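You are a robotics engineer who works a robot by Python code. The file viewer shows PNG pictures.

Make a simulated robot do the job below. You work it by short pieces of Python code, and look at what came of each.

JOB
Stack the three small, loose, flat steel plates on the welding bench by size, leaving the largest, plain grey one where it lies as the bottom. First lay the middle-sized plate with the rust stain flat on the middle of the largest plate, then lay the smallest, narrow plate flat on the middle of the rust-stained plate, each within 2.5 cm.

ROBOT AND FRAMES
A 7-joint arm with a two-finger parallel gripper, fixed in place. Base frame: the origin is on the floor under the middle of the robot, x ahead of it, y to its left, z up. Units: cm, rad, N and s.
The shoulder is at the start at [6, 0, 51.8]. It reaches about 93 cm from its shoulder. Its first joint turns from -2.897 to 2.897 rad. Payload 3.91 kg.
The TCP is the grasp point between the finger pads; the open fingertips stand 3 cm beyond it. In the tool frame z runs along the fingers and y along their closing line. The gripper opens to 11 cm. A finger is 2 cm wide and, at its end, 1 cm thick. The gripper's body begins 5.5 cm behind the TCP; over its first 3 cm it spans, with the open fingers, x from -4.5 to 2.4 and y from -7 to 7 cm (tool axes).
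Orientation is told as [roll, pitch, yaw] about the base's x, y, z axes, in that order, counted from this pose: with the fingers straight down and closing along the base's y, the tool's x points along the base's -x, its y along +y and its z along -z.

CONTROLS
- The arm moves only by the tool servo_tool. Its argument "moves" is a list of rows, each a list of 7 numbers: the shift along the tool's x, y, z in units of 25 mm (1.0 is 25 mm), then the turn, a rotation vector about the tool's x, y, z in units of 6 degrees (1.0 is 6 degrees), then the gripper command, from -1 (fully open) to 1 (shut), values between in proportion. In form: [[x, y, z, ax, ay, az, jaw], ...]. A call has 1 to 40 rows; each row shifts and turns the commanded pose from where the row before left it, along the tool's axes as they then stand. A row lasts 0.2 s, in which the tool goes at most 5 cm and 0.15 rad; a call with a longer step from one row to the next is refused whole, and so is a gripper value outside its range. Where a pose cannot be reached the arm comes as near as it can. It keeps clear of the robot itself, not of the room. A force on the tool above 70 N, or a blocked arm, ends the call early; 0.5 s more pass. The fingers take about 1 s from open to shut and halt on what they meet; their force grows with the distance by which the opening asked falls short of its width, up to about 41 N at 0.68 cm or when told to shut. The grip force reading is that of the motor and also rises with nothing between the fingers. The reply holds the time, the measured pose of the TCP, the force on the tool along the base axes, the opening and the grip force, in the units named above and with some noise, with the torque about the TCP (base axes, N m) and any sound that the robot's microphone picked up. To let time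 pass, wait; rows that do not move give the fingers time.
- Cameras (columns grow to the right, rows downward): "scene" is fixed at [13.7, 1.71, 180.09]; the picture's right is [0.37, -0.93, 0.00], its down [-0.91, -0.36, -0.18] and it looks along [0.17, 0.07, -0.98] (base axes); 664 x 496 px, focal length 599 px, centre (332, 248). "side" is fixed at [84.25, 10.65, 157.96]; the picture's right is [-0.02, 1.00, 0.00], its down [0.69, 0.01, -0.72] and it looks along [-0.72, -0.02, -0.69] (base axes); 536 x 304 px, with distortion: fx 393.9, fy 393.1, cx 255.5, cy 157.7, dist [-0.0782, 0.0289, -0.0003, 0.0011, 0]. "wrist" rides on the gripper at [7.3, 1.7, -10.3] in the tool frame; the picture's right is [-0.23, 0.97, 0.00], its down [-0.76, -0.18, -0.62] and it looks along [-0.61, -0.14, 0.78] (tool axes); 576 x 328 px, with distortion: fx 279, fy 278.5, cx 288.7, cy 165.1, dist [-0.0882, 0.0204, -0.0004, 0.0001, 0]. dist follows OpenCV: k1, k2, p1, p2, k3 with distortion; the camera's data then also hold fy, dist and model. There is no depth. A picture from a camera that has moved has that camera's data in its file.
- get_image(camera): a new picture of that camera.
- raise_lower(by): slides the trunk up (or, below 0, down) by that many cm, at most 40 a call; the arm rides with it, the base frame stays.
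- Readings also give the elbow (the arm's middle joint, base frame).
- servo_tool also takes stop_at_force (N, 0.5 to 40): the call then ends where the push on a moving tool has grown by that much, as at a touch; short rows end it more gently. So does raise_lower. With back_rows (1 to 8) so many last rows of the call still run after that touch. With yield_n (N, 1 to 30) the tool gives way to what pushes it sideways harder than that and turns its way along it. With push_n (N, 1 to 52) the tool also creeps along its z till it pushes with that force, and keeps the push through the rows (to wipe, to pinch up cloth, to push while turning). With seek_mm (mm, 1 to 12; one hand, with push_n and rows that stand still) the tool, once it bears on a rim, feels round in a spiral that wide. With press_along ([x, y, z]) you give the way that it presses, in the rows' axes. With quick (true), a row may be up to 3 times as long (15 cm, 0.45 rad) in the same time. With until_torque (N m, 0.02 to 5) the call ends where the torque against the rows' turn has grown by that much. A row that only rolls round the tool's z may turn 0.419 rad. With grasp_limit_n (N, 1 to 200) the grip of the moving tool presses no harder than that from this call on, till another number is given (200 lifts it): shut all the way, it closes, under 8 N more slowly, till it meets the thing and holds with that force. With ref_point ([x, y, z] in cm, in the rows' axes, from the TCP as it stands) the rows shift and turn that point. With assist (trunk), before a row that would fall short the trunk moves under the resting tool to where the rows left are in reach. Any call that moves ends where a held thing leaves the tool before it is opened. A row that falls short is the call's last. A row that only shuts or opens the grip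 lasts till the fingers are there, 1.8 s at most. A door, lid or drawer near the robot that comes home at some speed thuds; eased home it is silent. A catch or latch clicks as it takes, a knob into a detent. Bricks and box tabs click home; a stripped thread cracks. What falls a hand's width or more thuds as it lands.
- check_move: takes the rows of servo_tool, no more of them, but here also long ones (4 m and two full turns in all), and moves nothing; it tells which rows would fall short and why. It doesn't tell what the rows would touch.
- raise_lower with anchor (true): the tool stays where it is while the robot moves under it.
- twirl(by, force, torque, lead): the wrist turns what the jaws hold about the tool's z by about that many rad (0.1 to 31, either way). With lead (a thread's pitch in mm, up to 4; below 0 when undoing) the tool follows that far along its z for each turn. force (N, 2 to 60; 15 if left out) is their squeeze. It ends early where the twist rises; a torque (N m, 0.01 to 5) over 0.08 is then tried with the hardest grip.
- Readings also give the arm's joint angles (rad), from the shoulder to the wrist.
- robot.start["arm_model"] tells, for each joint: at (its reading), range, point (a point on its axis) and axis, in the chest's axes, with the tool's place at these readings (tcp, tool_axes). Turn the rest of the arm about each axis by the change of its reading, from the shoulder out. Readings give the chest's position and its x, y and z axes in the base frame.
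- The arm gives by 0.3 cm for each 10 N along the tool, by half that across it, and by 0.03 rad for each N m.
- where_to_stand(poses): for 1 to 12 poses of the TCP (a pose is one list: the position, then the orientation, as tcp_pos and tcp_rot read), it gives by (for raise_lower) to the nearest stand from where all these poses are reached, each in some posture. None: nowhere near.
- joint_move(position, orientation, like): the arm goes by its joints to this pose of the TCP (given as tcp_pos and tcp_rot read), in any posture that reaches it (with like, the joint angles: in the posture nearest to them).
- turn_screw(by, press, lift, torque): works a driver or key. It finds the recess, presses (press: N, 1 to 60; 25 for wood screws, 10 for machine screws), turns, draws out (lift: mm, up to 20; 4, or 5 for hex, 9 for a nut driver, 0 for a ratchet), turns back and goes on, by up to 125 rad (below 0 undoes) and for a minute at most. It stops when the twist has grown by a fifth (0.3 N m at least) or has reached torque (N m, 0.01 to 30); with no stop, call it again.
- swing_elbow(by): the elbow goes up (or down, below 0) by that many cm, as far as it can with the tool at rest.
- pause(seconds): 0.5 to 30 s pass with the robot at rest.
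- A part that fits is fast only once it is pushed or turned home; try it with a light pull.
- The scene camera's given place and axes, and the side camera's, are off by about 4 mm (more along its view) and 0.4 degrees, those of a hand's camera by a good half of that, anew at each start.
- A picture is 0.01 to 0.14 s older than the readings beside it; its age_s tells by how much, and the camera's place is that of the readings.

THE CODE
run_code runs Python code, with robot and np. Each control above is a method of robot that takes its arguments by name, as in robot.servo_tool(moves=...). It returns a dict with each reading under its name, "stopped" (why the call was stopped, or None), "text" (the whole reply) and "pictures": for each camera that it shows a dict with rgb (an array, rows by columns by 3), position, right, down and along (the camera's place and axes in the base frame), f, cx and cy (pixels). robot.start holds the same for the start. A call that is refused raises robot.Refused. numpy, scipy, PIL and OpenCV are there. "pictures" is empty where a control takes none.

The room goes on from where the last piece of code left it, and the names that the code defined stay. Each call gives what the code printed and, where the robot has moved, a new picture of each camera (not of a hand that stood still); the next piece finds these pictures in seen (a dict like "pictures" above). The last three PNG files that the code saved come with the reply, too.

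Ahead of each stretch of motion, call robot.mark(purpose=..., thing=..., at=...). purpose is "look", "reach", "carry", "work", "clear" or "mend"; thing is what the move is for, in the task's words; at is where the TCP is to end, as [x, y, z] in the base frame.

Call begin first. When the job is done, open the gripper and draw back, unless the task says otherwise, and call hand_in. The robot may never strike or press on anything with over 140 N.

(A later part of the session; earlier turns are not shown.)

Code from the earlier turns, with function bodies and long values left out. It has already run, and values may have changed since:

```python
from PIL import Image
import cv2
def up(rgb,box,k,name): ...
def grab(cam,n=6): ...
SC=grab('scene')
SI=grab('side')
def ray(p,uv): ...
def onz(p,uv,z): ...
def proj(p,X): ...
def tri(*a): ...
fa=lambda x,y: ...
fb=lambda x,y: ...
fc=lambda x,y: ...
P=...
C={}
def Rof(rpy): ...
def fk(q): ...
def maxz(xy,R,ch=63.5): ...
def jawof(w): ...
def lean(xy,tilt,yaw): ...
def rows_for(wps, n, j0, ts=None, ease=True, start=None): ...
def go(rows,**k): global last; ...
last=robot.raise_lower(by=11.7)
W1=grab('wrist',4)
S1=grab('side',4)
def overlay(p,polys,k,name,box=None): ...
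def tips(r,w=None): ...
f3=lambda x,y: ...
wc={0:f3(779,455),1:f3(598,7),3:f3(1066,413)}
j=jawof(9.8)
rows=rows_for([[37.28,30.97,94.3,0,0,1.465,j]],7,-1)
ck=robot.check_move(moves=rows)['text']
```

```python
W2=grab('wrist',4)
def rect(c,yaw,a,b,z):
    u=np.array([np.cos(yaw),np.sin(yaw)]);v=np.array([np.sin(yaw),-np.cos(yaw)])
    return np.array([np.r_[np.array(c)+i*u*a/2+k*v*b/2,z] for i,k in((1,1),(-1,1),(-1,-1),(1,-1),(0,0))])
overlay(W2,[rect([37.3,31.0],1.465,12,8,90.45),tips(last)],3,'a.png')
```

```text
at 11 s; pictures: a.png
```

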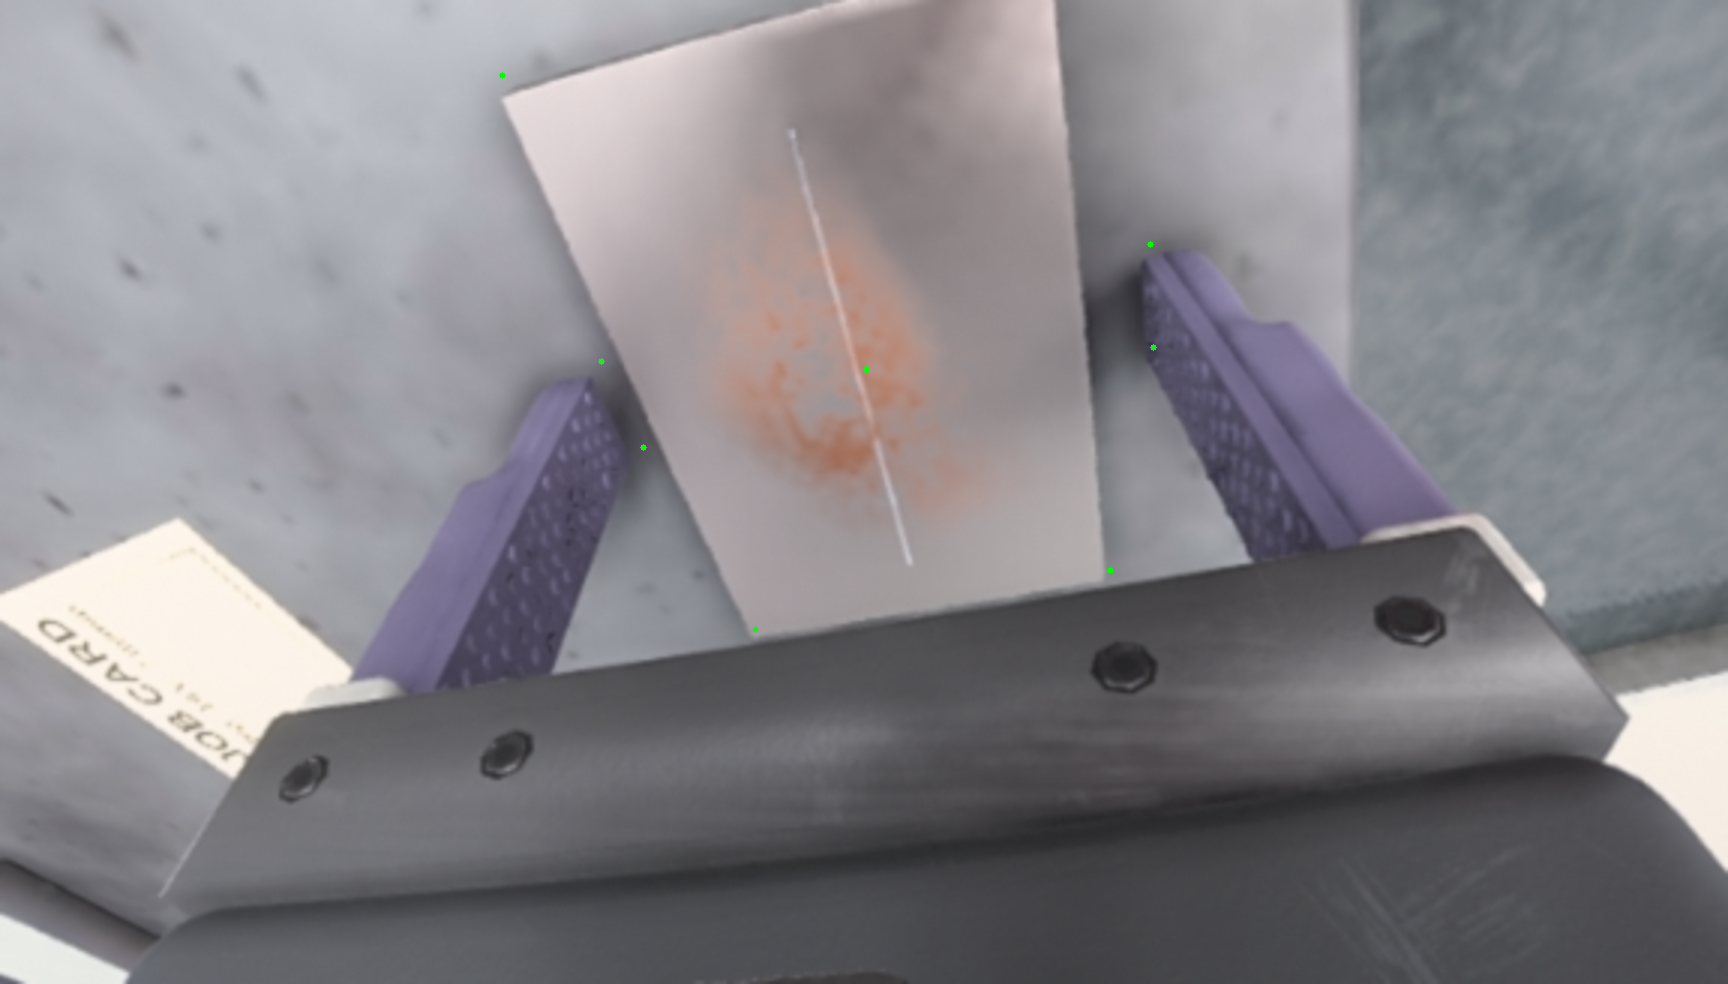

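```python
R=Rof(last['tcp_rot']); d=R.T@np.array([0.2,0.03,0.03])/2.5
go([[*map(float,d),0,0,0,jawof(9.0)],[0,0,0,0,0,0,1]],grasp_limit_n=28)
W3=grab('wrist',3); overlay(W3,[rect([37.35,31.1],1.465,12,8,90.45)],3,'a.png')
```

```text
clock: 12.6
tcp_pos: [37.37, 30.92, 93.13]
tcp_rot: [0.003, 0.0, 1.464]
force: [-1.0, 0.3, -0.1]
ft_torque: [0.0, -0.02, -0.04]
width: 7.96
gripper_force: 24.7
joint angles: [-0.703, 0.234, 0.099, 1.014, -0.021, 1.895, -0.674]
elbow: [15.07, 8.01, 98.97]
joints allow a turn about the tool's z of: [3.84, -2.443]
trunk travel left (down, up): [-19.0, 0.0]
chest position: [0.2, 0.17, 63.49]
chest axes: [[1.0, 0.0001, -0.0011], [-0.0001, 1.0, -0.0027], [0.0011, 0.0027, 1.0]]
at 13 s; pictures: scene, wrist, side, a.png
```

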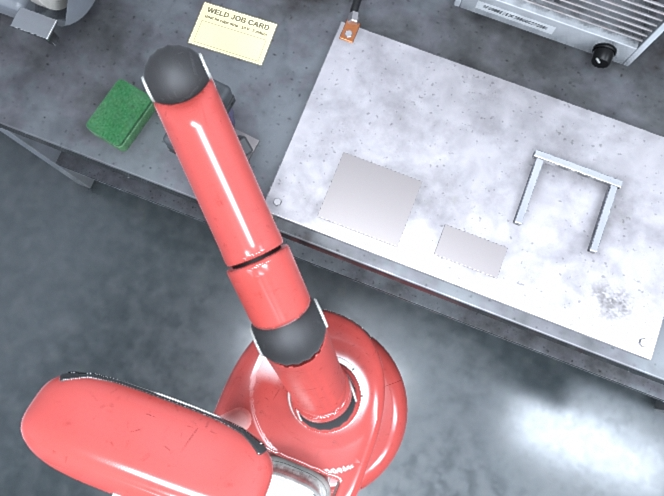

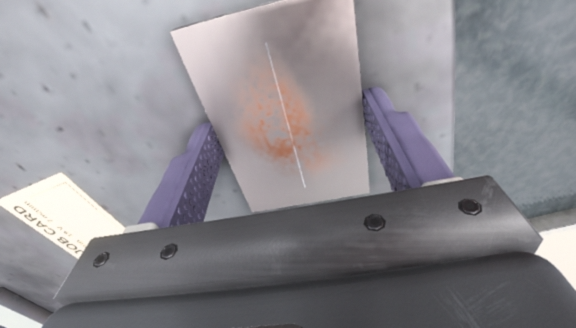

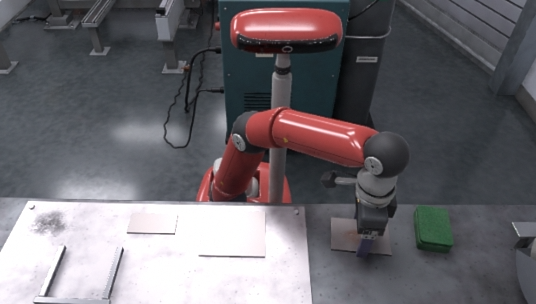

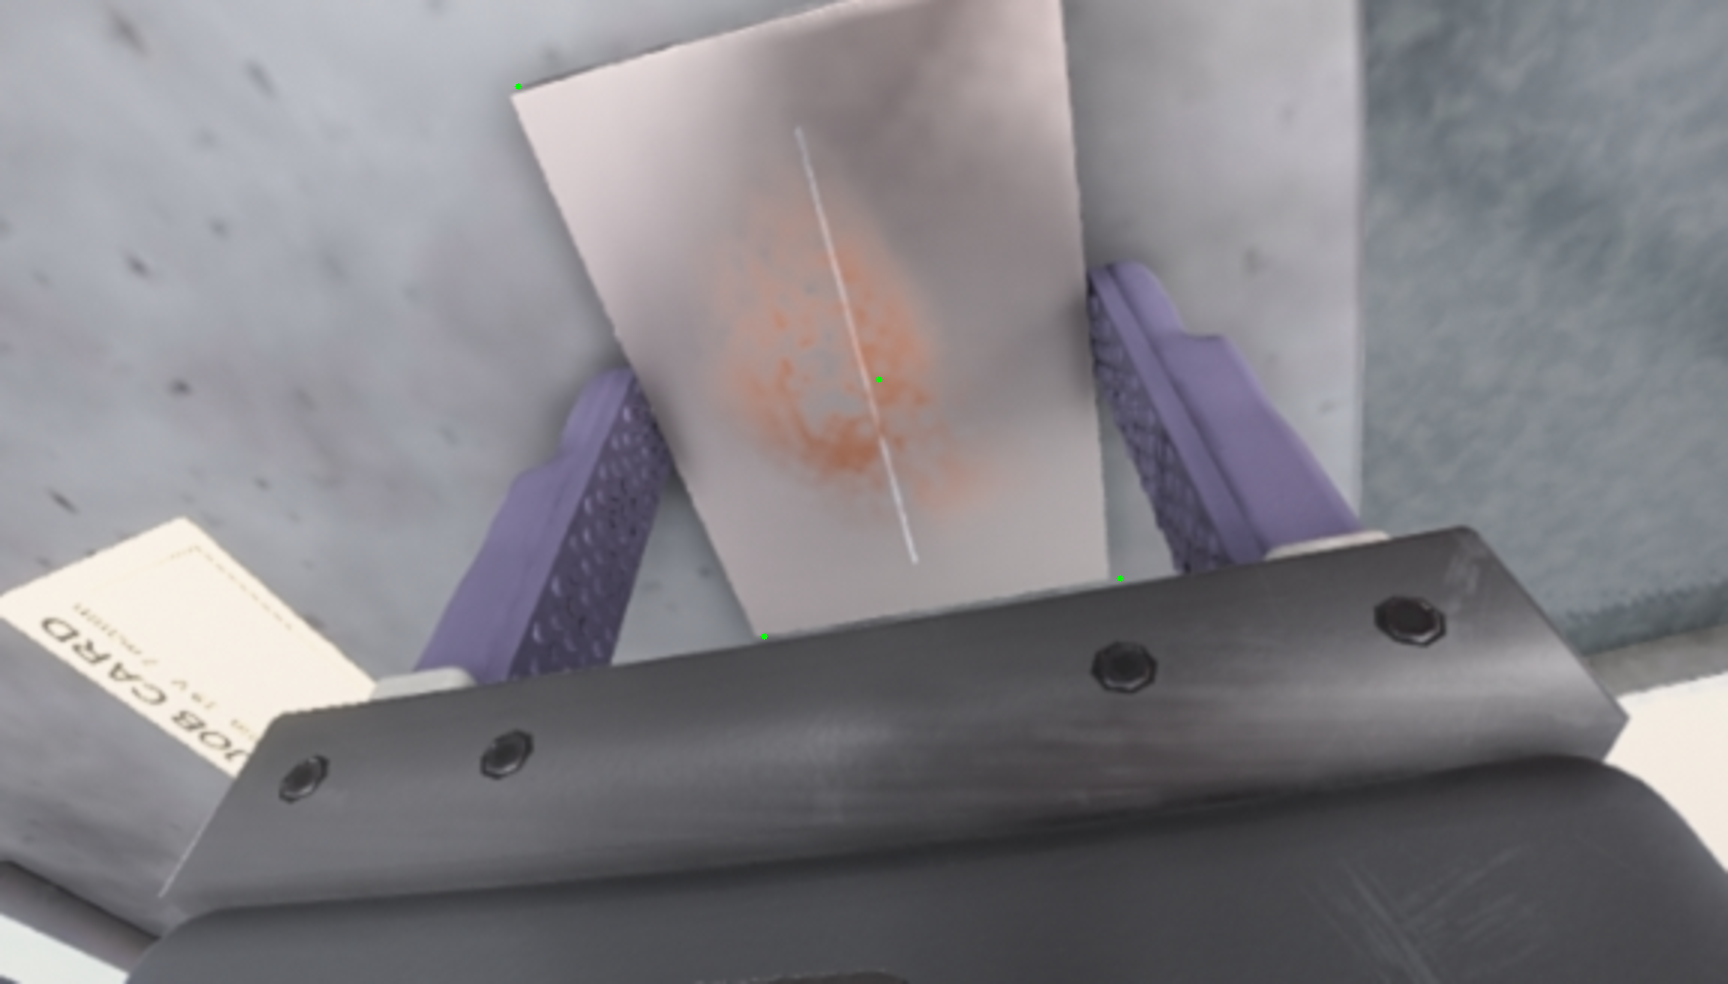

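```python
robot.mark(purpose='carry',thing='middle-sized plate with the rust stain',at=[38.0,5.1,94.75])
rows=rows_for([[37.3,30.5,95.2,0,0,1.47,1]],5,1)
go(rows)
W4=grab('wrist',3)
Image.fromarray(np.hstack([W3['rgb'][:240,130:430],W4['rgb'][:240,130:430]])).resize((1800,720),Image.BICUBIC).save('a.png')
```

```text
clock: 14.0
tcp_pos: [37.37, 30.42, 95.17]
tcp_rot: [-0.003, -0.002, 1.475]
force: [0.3, 0.4, -3.9]
ft_torque: [0.01, -0.04, 0.0]
width: 7.97
gripper_force: 24.8
joint angles: [-0.702, 0.253, 0.103, 0.918, -0.028, 1.967, -0.684]
elbow: [15.84, 8.83, 98.81]
joints allow a turn about the tool's z of: [3.84, -2.443]
trunk travel left (down, up): [-19.0, 0.0]
chest position: [0.22, 0.18, 63.49]
chest axes: [[1.0, 0.0, -0.0015], [0.0, 1.0, -0.0028], [0.0015, 0.0028, 1.0]]
at 14 s; pictures: scene, wrist, side, a.png
```

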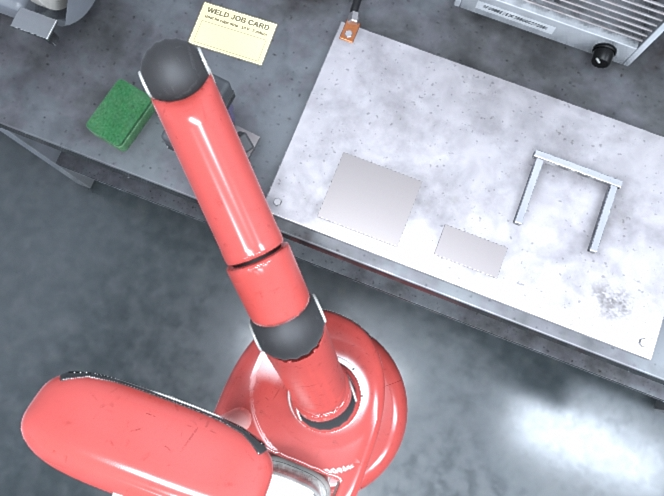

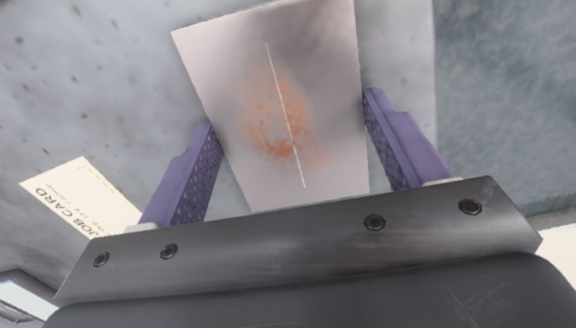

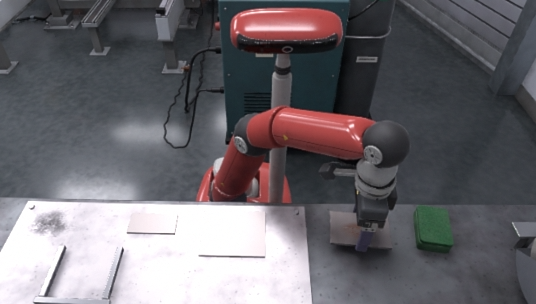

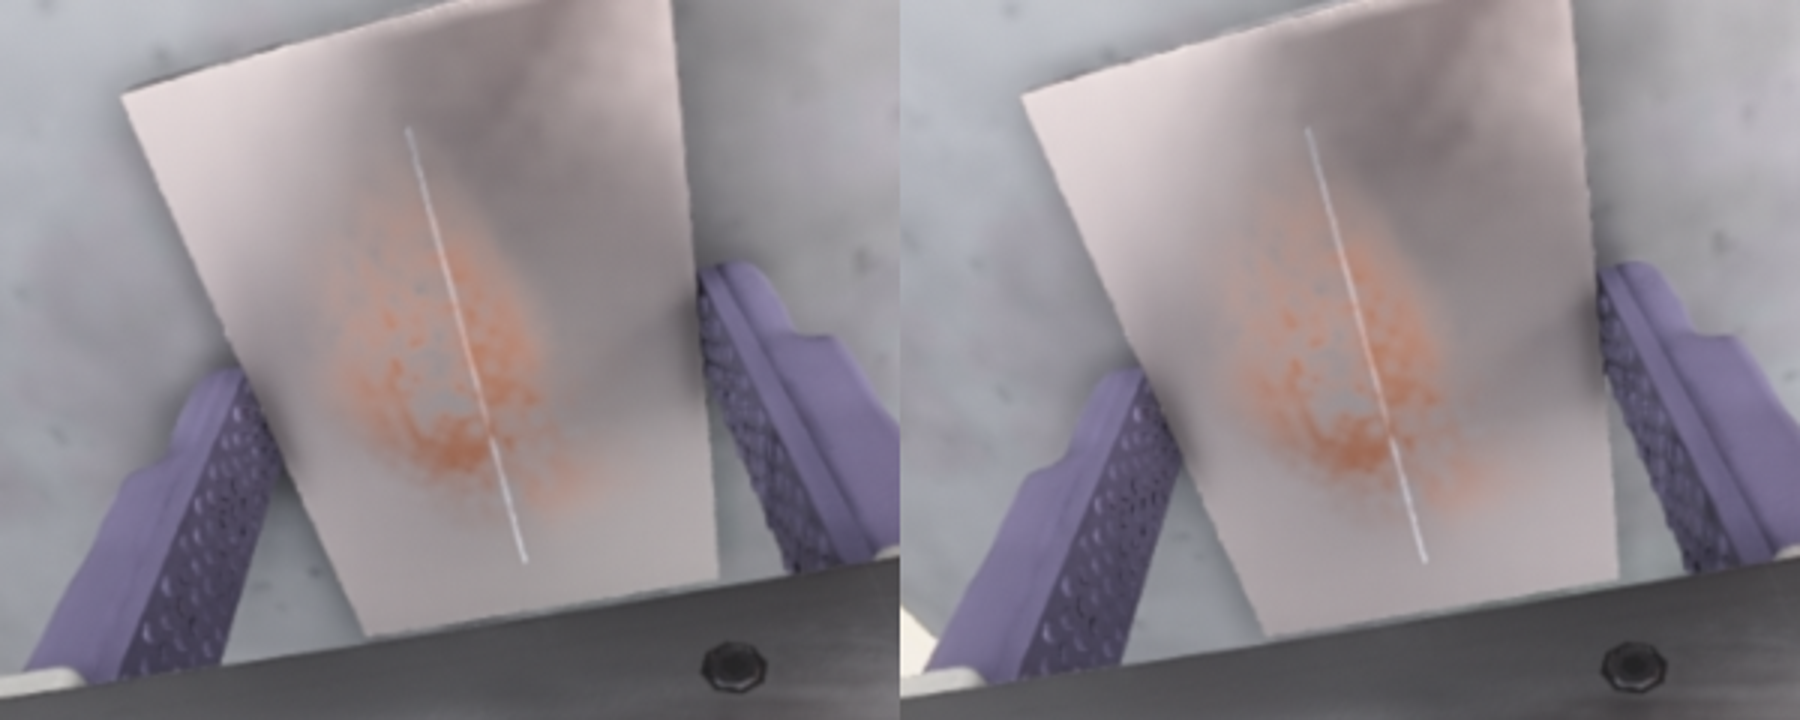

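```python
rows=rows_for([[37.4,25.5,96.3,0,0,1.49,1],[37.8,14,96.9,0,0,1.54,1],[38.05,5.1,95.9,0,0,1.572,1]],14,1)
ck=robot.check_move(moves=rows)['text']; print(ck)
if 'every row' in ck:
    go(rows)
    W5=grab('wrist',3); overlay(W5,[rect([38.05,5.23],1.572,13,11,91.65)],3,'a.png')
```

```text
every row is in reach
clock: 17.2
tcp_pos: [37.89, 5.16, 95.72]
tcp_rot: [0.004, 0.001, 1.565]
force: [-0.2, -0.5, -3.5]
ft_torque: [-0.01, -0.06, 0.02]
width: 7.97
gripper_force: 24.9
joint angles: [-0.325, -0.077, -0.152, 1.302, -0.01, 1.916, -1.398]
elbow: [6.71, -0.25, 101.02]
joints allow a turn about the tool's z of: [4.363, -1.571]
trunk travel left (down, up): [-19.0, 0.0]
chest position: [0.01, 0.04, 63.57]
chest axes: [[1.0, 0.0, -0.0011], [0.0, 1.0, -0.0012], [0.0011, 0.0012, 1.0]]
at 17 s; pictures: scene, wrist, side, a.png
```

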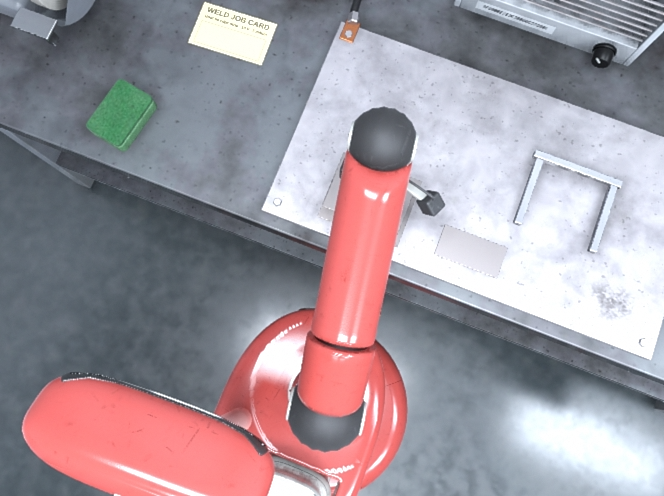

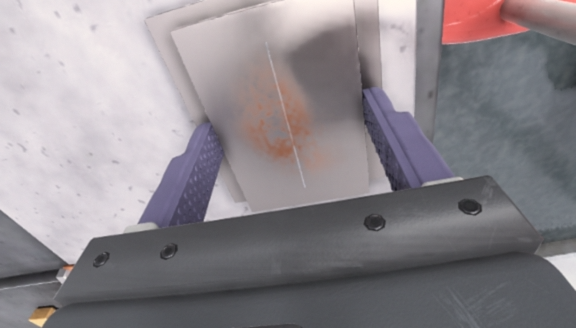

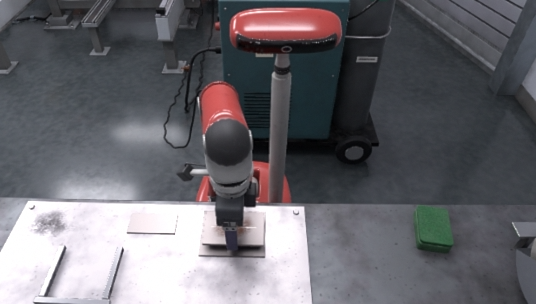

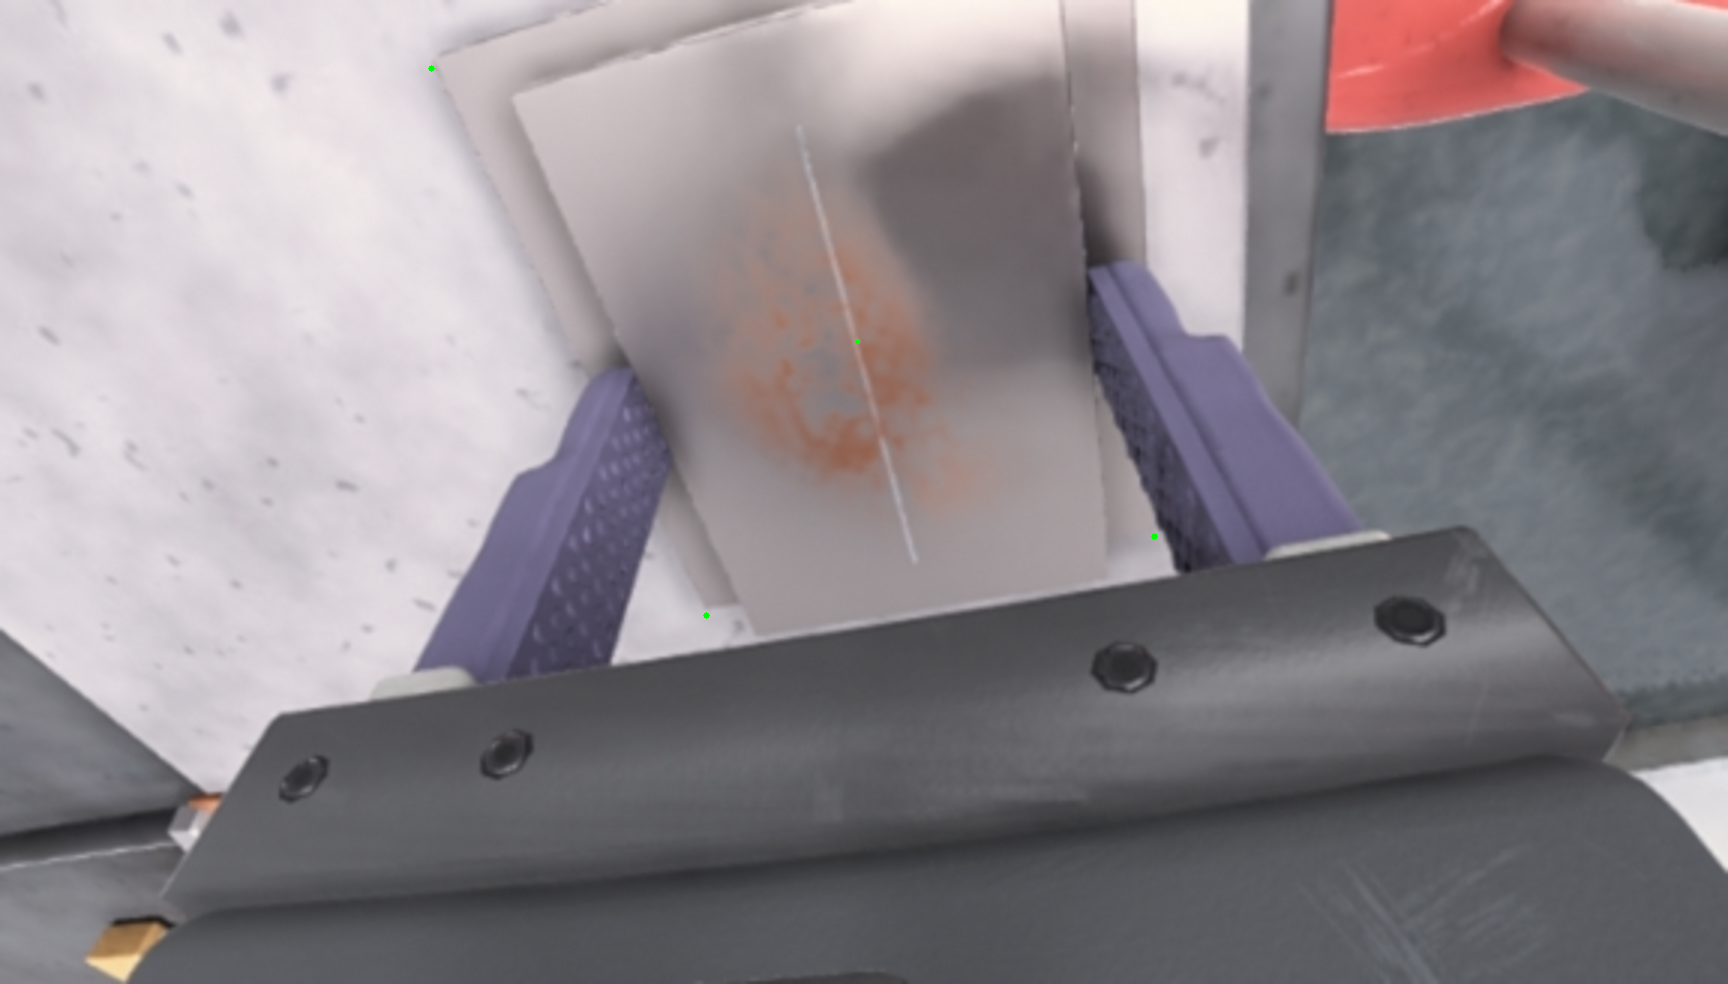

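```python
R=Rof(last['tcp_rot']); d=R.T@np.array([0.03,-0.07,-0.17])/2.5
go([[*map(float,d),0,0,0,1]]*3+[[0,0,0.05,0,0,0,1]]*10,stop_at_force=4)
```

```text
clock: 19.7
tcp_pos: [38.08, 4.9, 94.9]
tcp_rot: [0.004, 0.001, 1.565]
force: [-0.4, -0.2, -4.2]
ft_torque: [0.0, 0.01, 0.01]
width: 7.97
gripper_force: 24.4
joint angles: [-0.321, -0.082, -0.154, 1.339, -0.01, 1.888, -1.403]
elbow: [6.8, -0.34, 101.3]
joints allow a turn about the tool's z of: [4.363, -1.571]
trunk travel left (down, up): [-19.0, 0.0]
chest position: [0.01, 0.04, 63.56]
chest axes: [[1.0, 0.0, -0.0011], [0.0, 1.0, -0.0013], [0.0011, 0.0013, 1.0]]
stopped in row 10: the force on the tool changed by as much as was asked; the commanded pose now lies on the row's line, as far along as the tool got
at 20 s; pictures: scene, wrist, side
```

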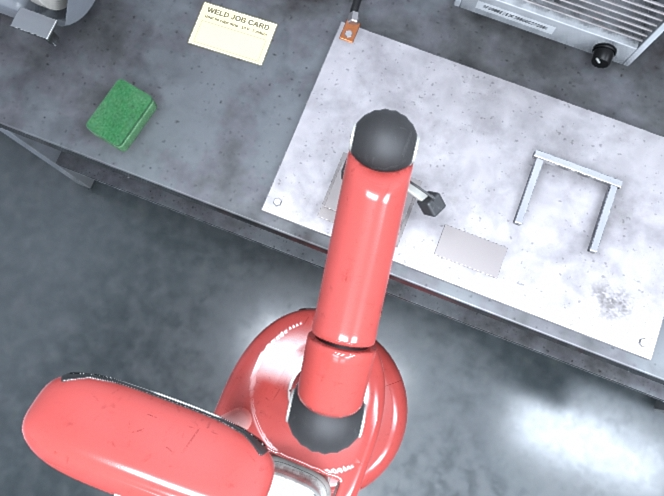

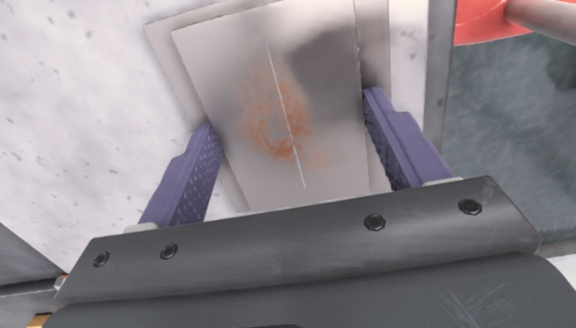

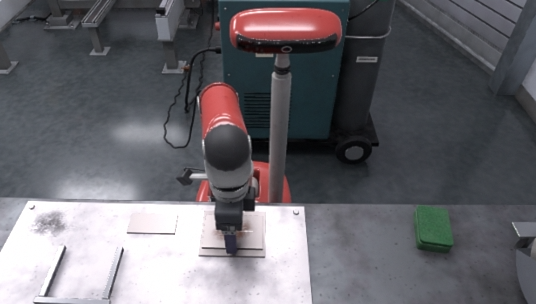

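```python
go([[0,0,0.05,0,0,0,1]])
robot.mark(purpose='clear',thing='middle-sized plate with the rust stain',at=[38.05,4.9,94.8])
go([[0,0,0,0,0,0,jawof(9.3)]])
```

```text
clock: 20.2
tcp_pos: [38.08, 4.9, 94.89]
tcp_rot: [0.003, 0.001, 1.565]
force: [0.8, -0.9, -0.9]
ft_torque: [0.12, 0.11, 0.03]
width: 7.97
gripper_force: 25.3
joint angles: [-0.321, -0.084, -0.154, 1.339, -0.012, 1.887, -1.401]
elbow: [6.81, -0.33, 101.17]
joints allow a turn about the tool's z of: [4.363, -1.571]
trunk travel left (down, up): [-19.0, 0.0]
chest position: [-0.0, 0.04, 63.57]
chest axes: [[1.0, 0.0, -0.001], [0.0, 1.0, -0.0012], [0.001, 0.0012, 1.0]]
clock: 20.8
tcp_pos: [38.22, 4.94, 94.77]
tcp_rot: [0.003, 0.001, 1.565]
force: [-0.4, -0.4, 0.4]
mean force: [0.03, -0.2, -0.74]
ft_torque: [-0.01, -0.03, -0.03]
width: 9.28
gripper_force: 0.0
joint angles: [-0.321, -0.082, -0.154, 1.34, -0.012, 1.885, -1.401]
elbow: [6.81, -0.33, 101.17]
joints allow a turn about the tool's z of: [4.363, -1.571]
trunk travel left (down, up): [-19.0, 0.0]
chest position: [-0.01, 0.04, 63.57]
chest axes: [[1.0, 0.0, -0.0008], [0.0, 1.0, -0.0013], [0.0008, 0.0013, 1.0]]
at 21 s; pictures: scene, wrist, side
```

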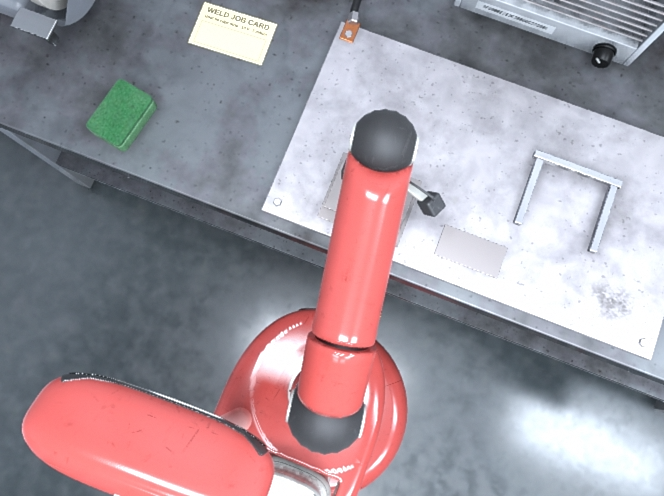

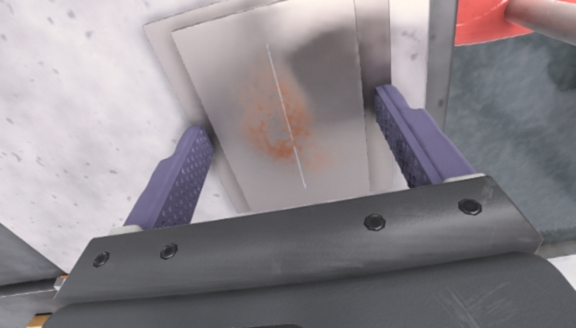

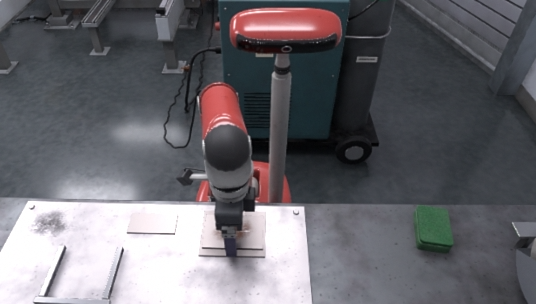

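```python
robot.mark(purpose='reach',thing='smallest, narrow plate',at=[36.05,-11.85,94.3])
j0=jawof(9.3); j=jawof(6.8)
rows=rows_for([[38.15,4.4,96.6,0,0,1.568,j0],[37.0,-4.5,97.4,0,0,1.57,jawof(7.8)],[36.05,-11.85,95.7,0,0,1.572,j]],12,j0,ts=[0,0.18,0.58,1])
ck=robot.check_move(moves=rows)['text']; print(ck)
if 'every row' in ck:
    go(rows)
    W6=grab('wrist',3); overlay(W6,[rect([36.05,-11.85],1.572,10,5,91.7),tips(last)],3,'a.png')
    SC2=grab('scene'); up(SC2['rgb'],(300,135,530,290),6,'b.png')
```

```text
every row is in reach
clock: 24.4
tcp_pos: [35.89, -11.79, 95.7]
tcp_rot: [0.001, -0.002, 1.575]
force: [0.2, -0.5, 0.0]
ft_torque: [0.01, 0.01, 0.0]
width: 6.69
gripper_force: 0.0
joint angles: [-0.112, -0.087, -0.431, 1.309, -0.037, 1.913, -1.906]
elbow: [6.38, -1.34, 101.11]
joints allow a turn about the tool's z of: [4.887, -1.047]
trunk travel left (down, up): [-19.0, 0.0]
chest position: [-0.01, 0.0, 63.57]
chest axes: [[1.0, 0.0, -0.0007], [0.0, 1.0, -0.0006], [0.0007, 0.0006, 1.0]]
at 24 s; pictures: scene, wrist, side, a.png, b.png
```

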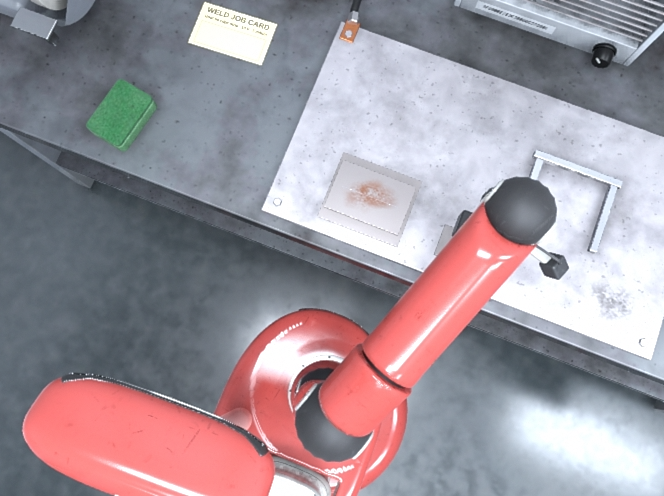

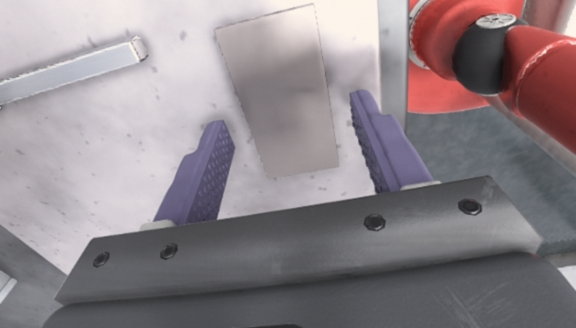

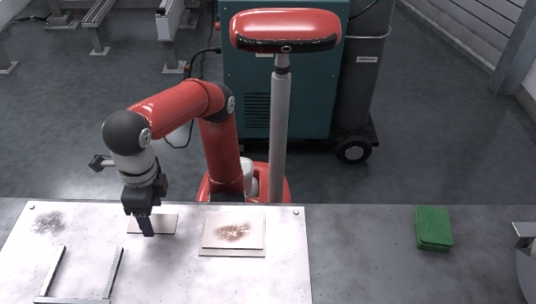

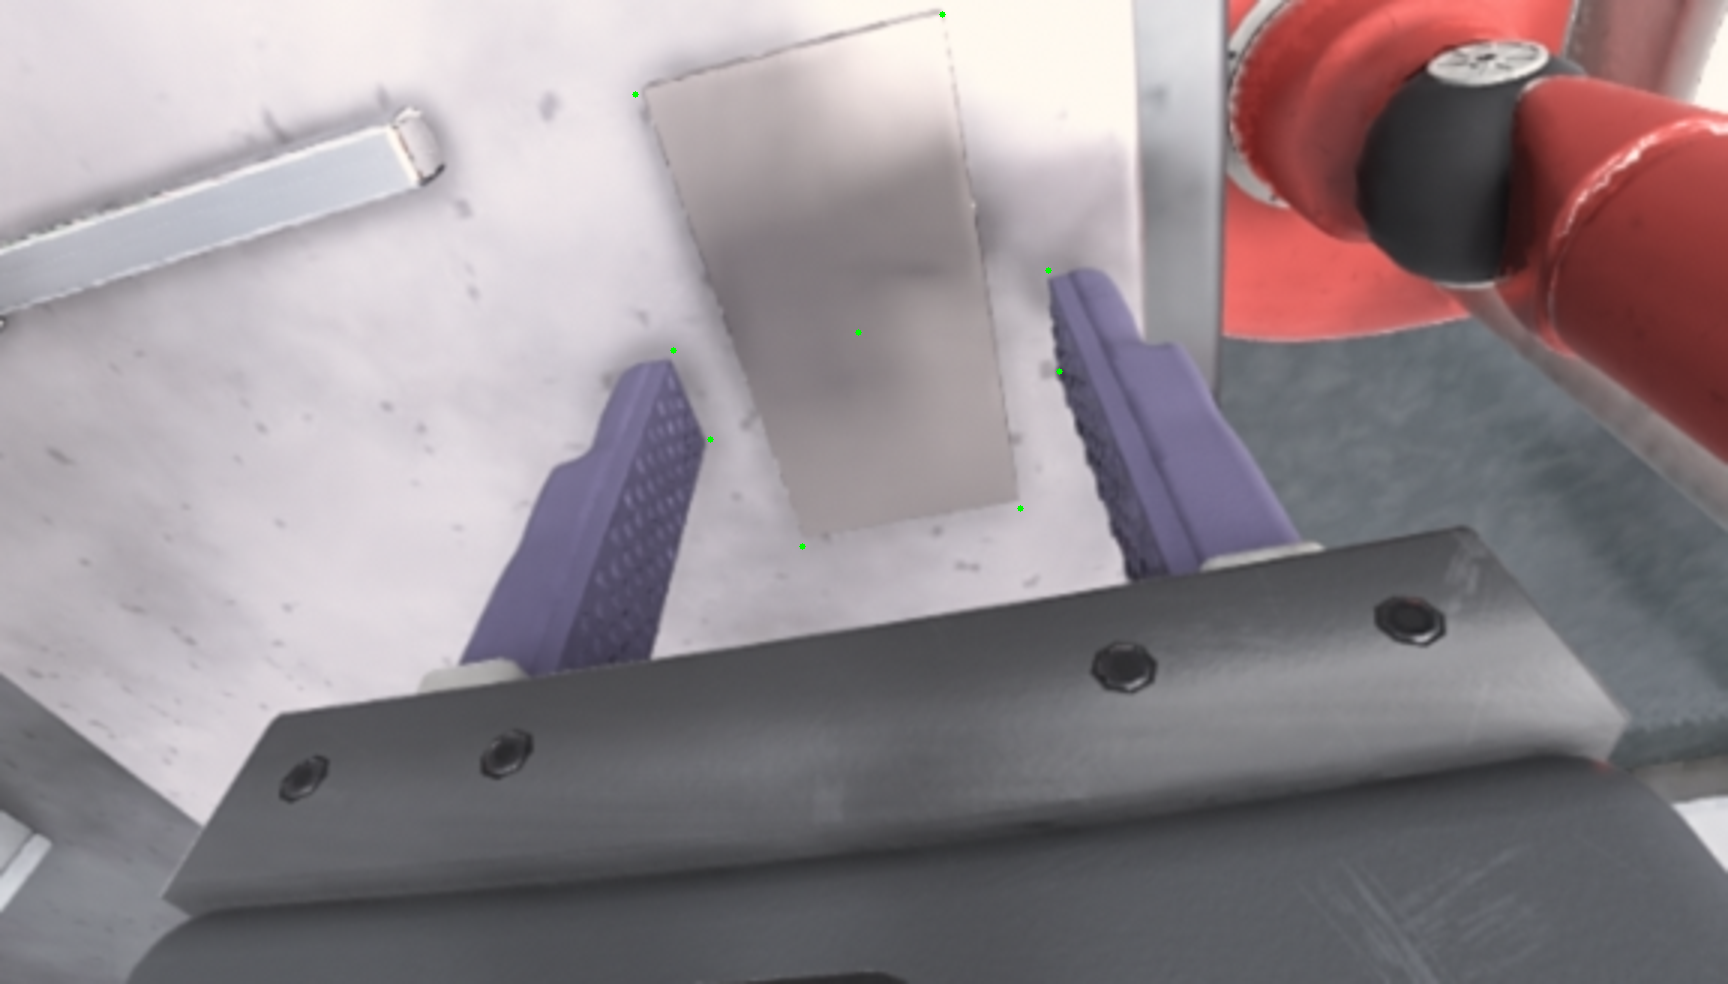

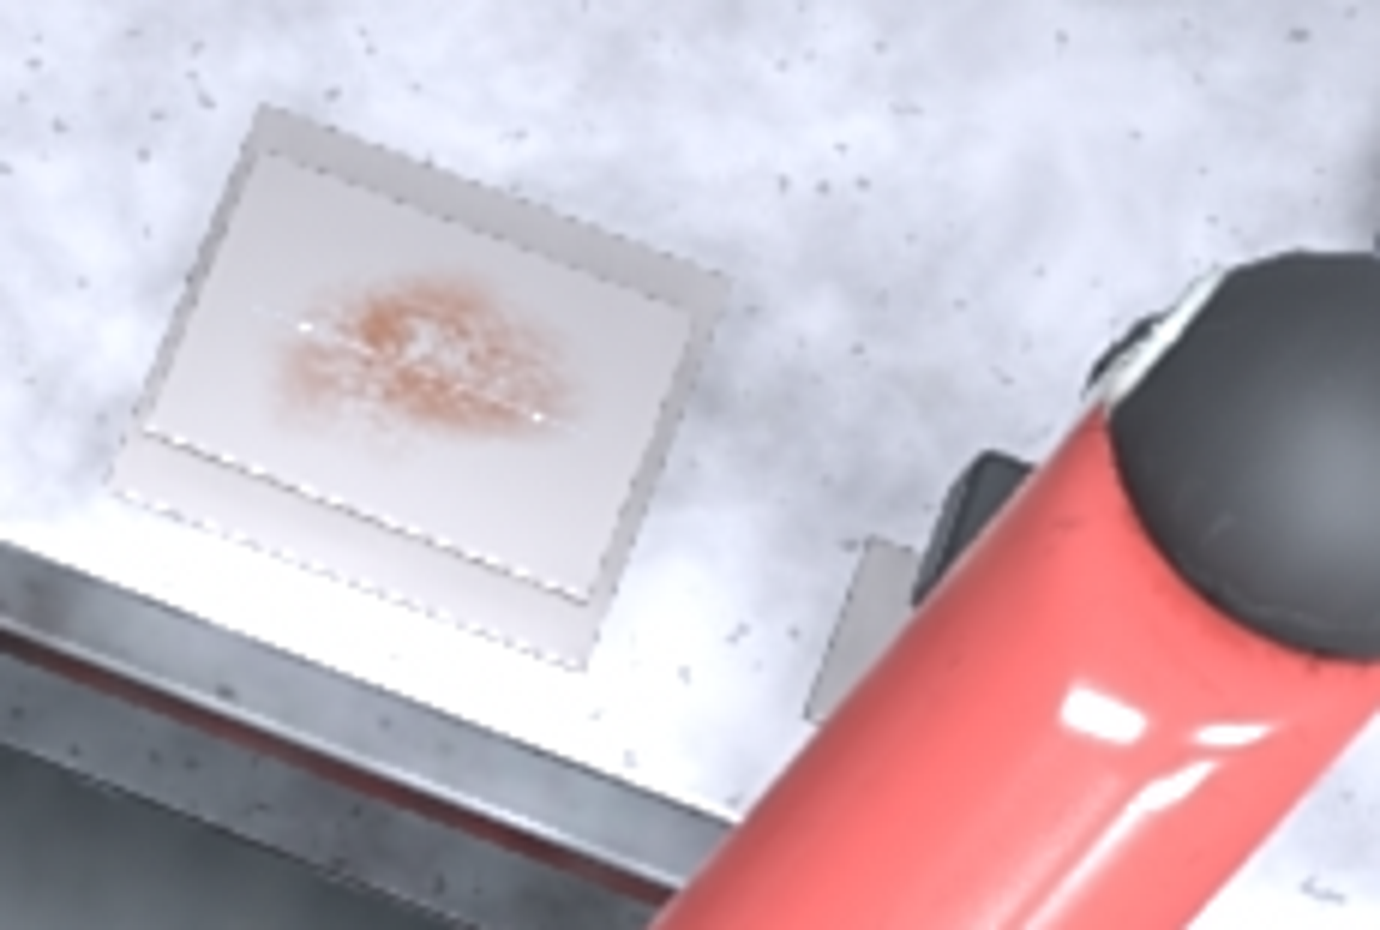

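```python
R=Rof(last['tcp_rot']); d=R.T@np.array([0.01,-0.06,-0.3])/2.5
go([[*map(float,d),0,0,0,j]]*3+[[0,0,0.05,0,0,0,j]]*9,stop_at_force=3)
if last['stopped'] and 93.85<last['tcp_pos'][2]<94.45:
    go([[0,0,-0.012,0,0,0,jawof(6.0)],[0,0,0,0,0,0,1]],grasp_limit_n=28)
    W7=grab('wrist',3); overlay(W7,[tips(last)],3,'a.png')
```

```text
clock: 27.0
tcp_pos: [35.92, -12.09, 94.18]
tcp_rot: [0.0, -0.002, 1.575]
force: [1.0, -0.5, 2.4]
ft_torque: [-0.02, -0.03, 0.03]
width: 6.69
gripper_force: 0.0
joint angles: [-0.11, -0.105, -0.428, 1.374, -0.044, 1.864, -1.904]
elbow: [5.66, -1.55, 101.12]
joints allow a turn about the tool's z of: [4.887, -1.047]
trunk travel left (down, up): [-19.0, 0.0]
chest position: [-0.02, -0.01, 63.57]
chest axes: [[1.0, 0.0, -0.0007], [0.0, 1.0, -0.0005], [0.0007, 0.0005, 1.0]]
stopped in row 10: the force on the tool changed by as much as was asked; the commanded pose now lies on the row's line, as far along as the tool got
clock: 28.5
tcp_pos: [36.06, -11.95, 94.12]
tcp_rot: [0.003, 0.0, 1.575]
force: [0.5, -0.8, -0.6]
ft_torque: [0.01, -0.01, 0.02]
width: 4.96
gripper_force: 24.8
joint angles: [-0.112, -0.103, -0.426, 1.372, -0.045, 1.868, -1.902]
elbow: [5.66, -1.55, 101.12]
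joints allow a turn about the tool's z of: [4.887, -1.047]
trunk travel left (down, up): [-19.0, 0.0]
chest position: [-0.01, -0.01, 63.57]
chest axes: [[1.0, 0.0, -0.0008], [0.0, 1.0, -0.0005], [0.0008, 0.0005, 1.0]]
at 29 s; pictures: scene, wrist, side, a.png
```

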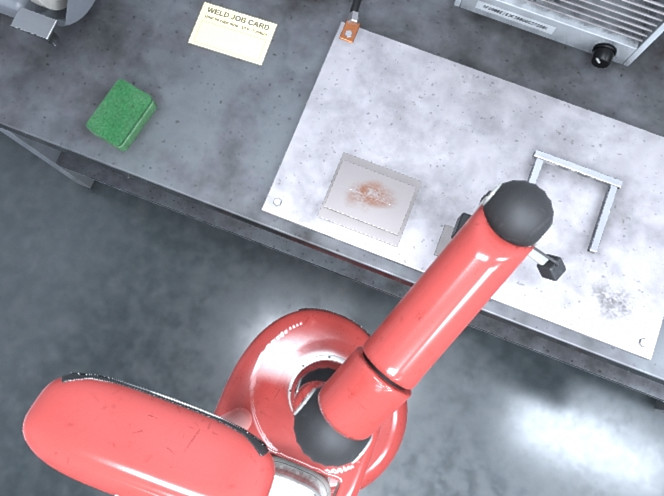

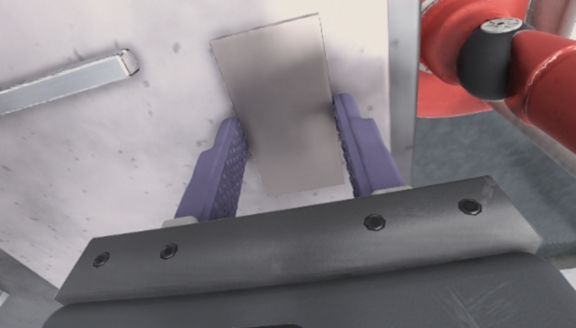

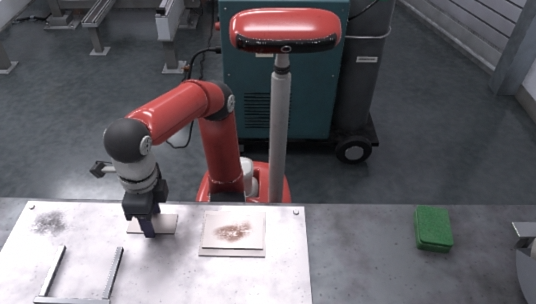

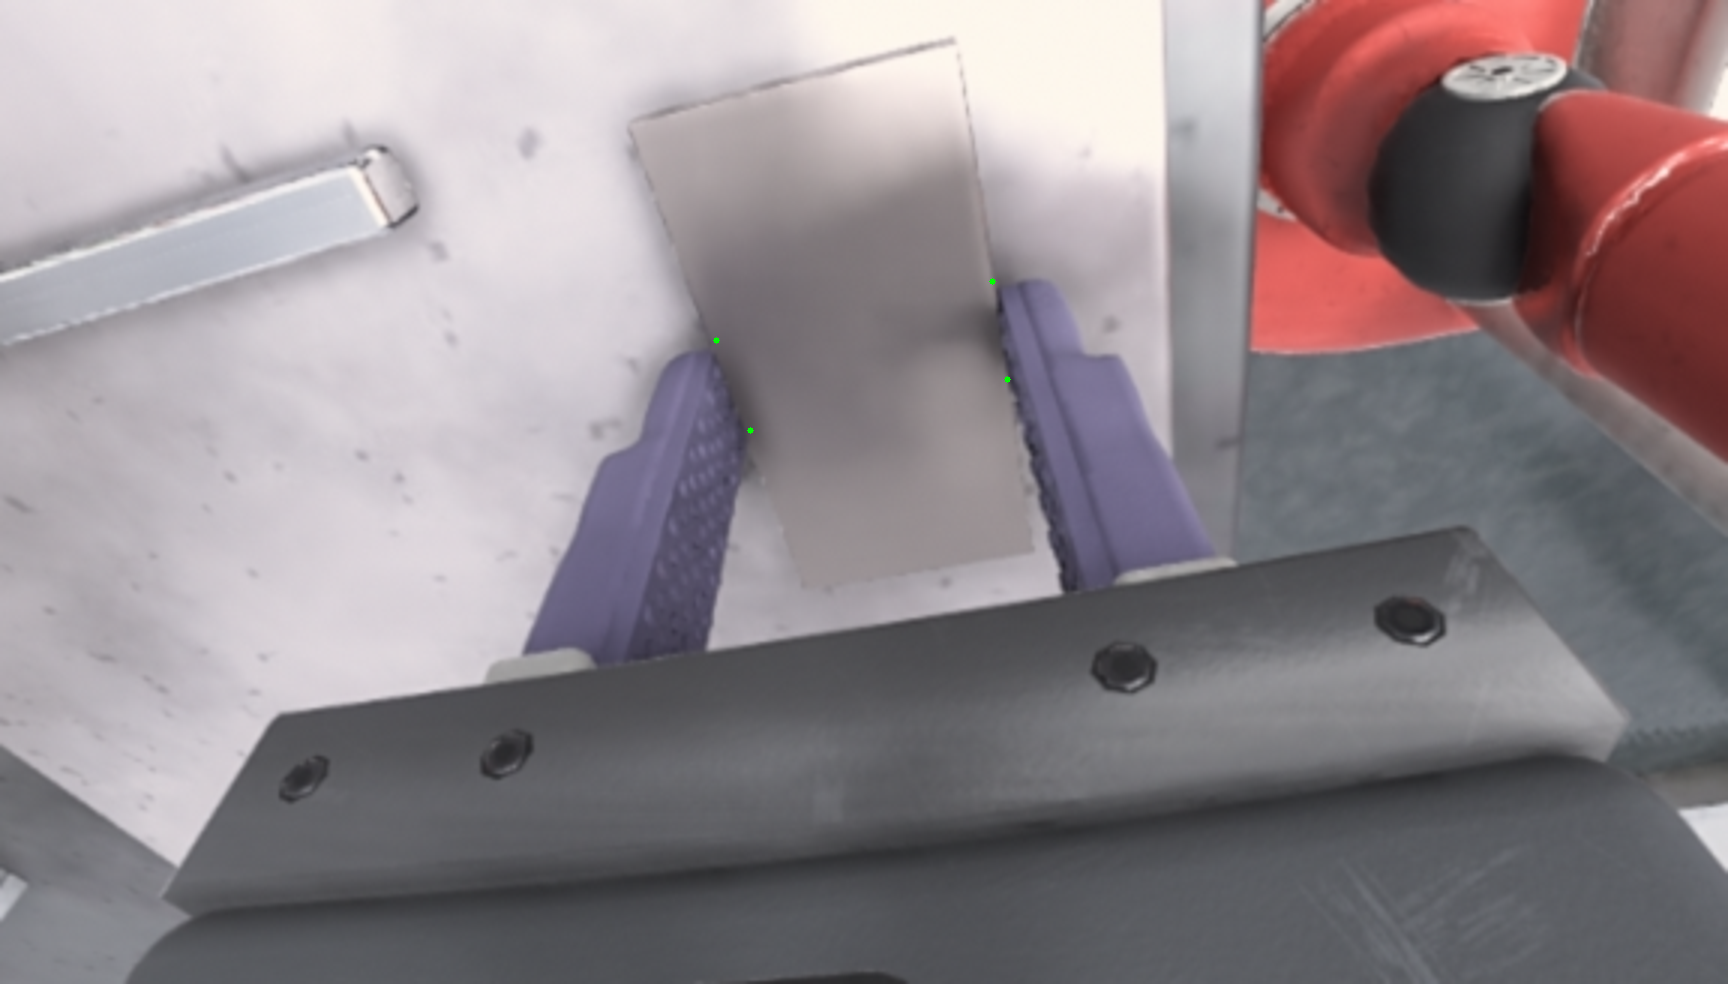

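```python
robot.mark(purpose='carry',thing='smallest, narrow plate',at=[38.12,5.1,95.25])
rows=rows_for([[36.15,-11.3,96.3,0,0,1.574,1],[37.0,-4.0,97.4,0,0,1.571,1],[38.12,5.1,96.3,0,0,1.568,1]],14,1,ts=[0,0.22,0.58,1])
ck=robot.check_move(moves=rows)['text']; print(ck)
if 'every row' in ck:
    go(rows)
    W8=grab('wrist',3); overlay(W8,[rect([38.12,5.1],1.568,12,8,92.2)],3,'a.png')
```

```text
every row is in reach
clock: 31.1
tcp_pos: [36.93, -4.46, 97.48]
tcp_rot: [-0.004, -0.001, 1.573]
force: [-0.5, -0.7, 0.3]
ft_torque: [-0.01, 0.02, -0.03]
width: 0.94
gripper_force: 0.2
joint angles: [-0.194, -0.087, -0.297, 1.255, -0.026, 1.965, -1.686]
elbow: [6.63, -0.76, 101.23]
joints allow a turn about the tool's z of: [4.712, -1.222]
trunk travel left (down, up): [-19.0, 0.0]
chest position: [-0.0, 0.02, 63.57]
chest axes: [[1.0, 0.0, -0.0009], [0.0, 1.0, -0.0009], [0.0009, 0.0009, 1.0]]
stopped in row 8: the held thing left the tool; the commanded pose is now the measured one
at 31 s; pictures: scene, wrist, side, a.png
```

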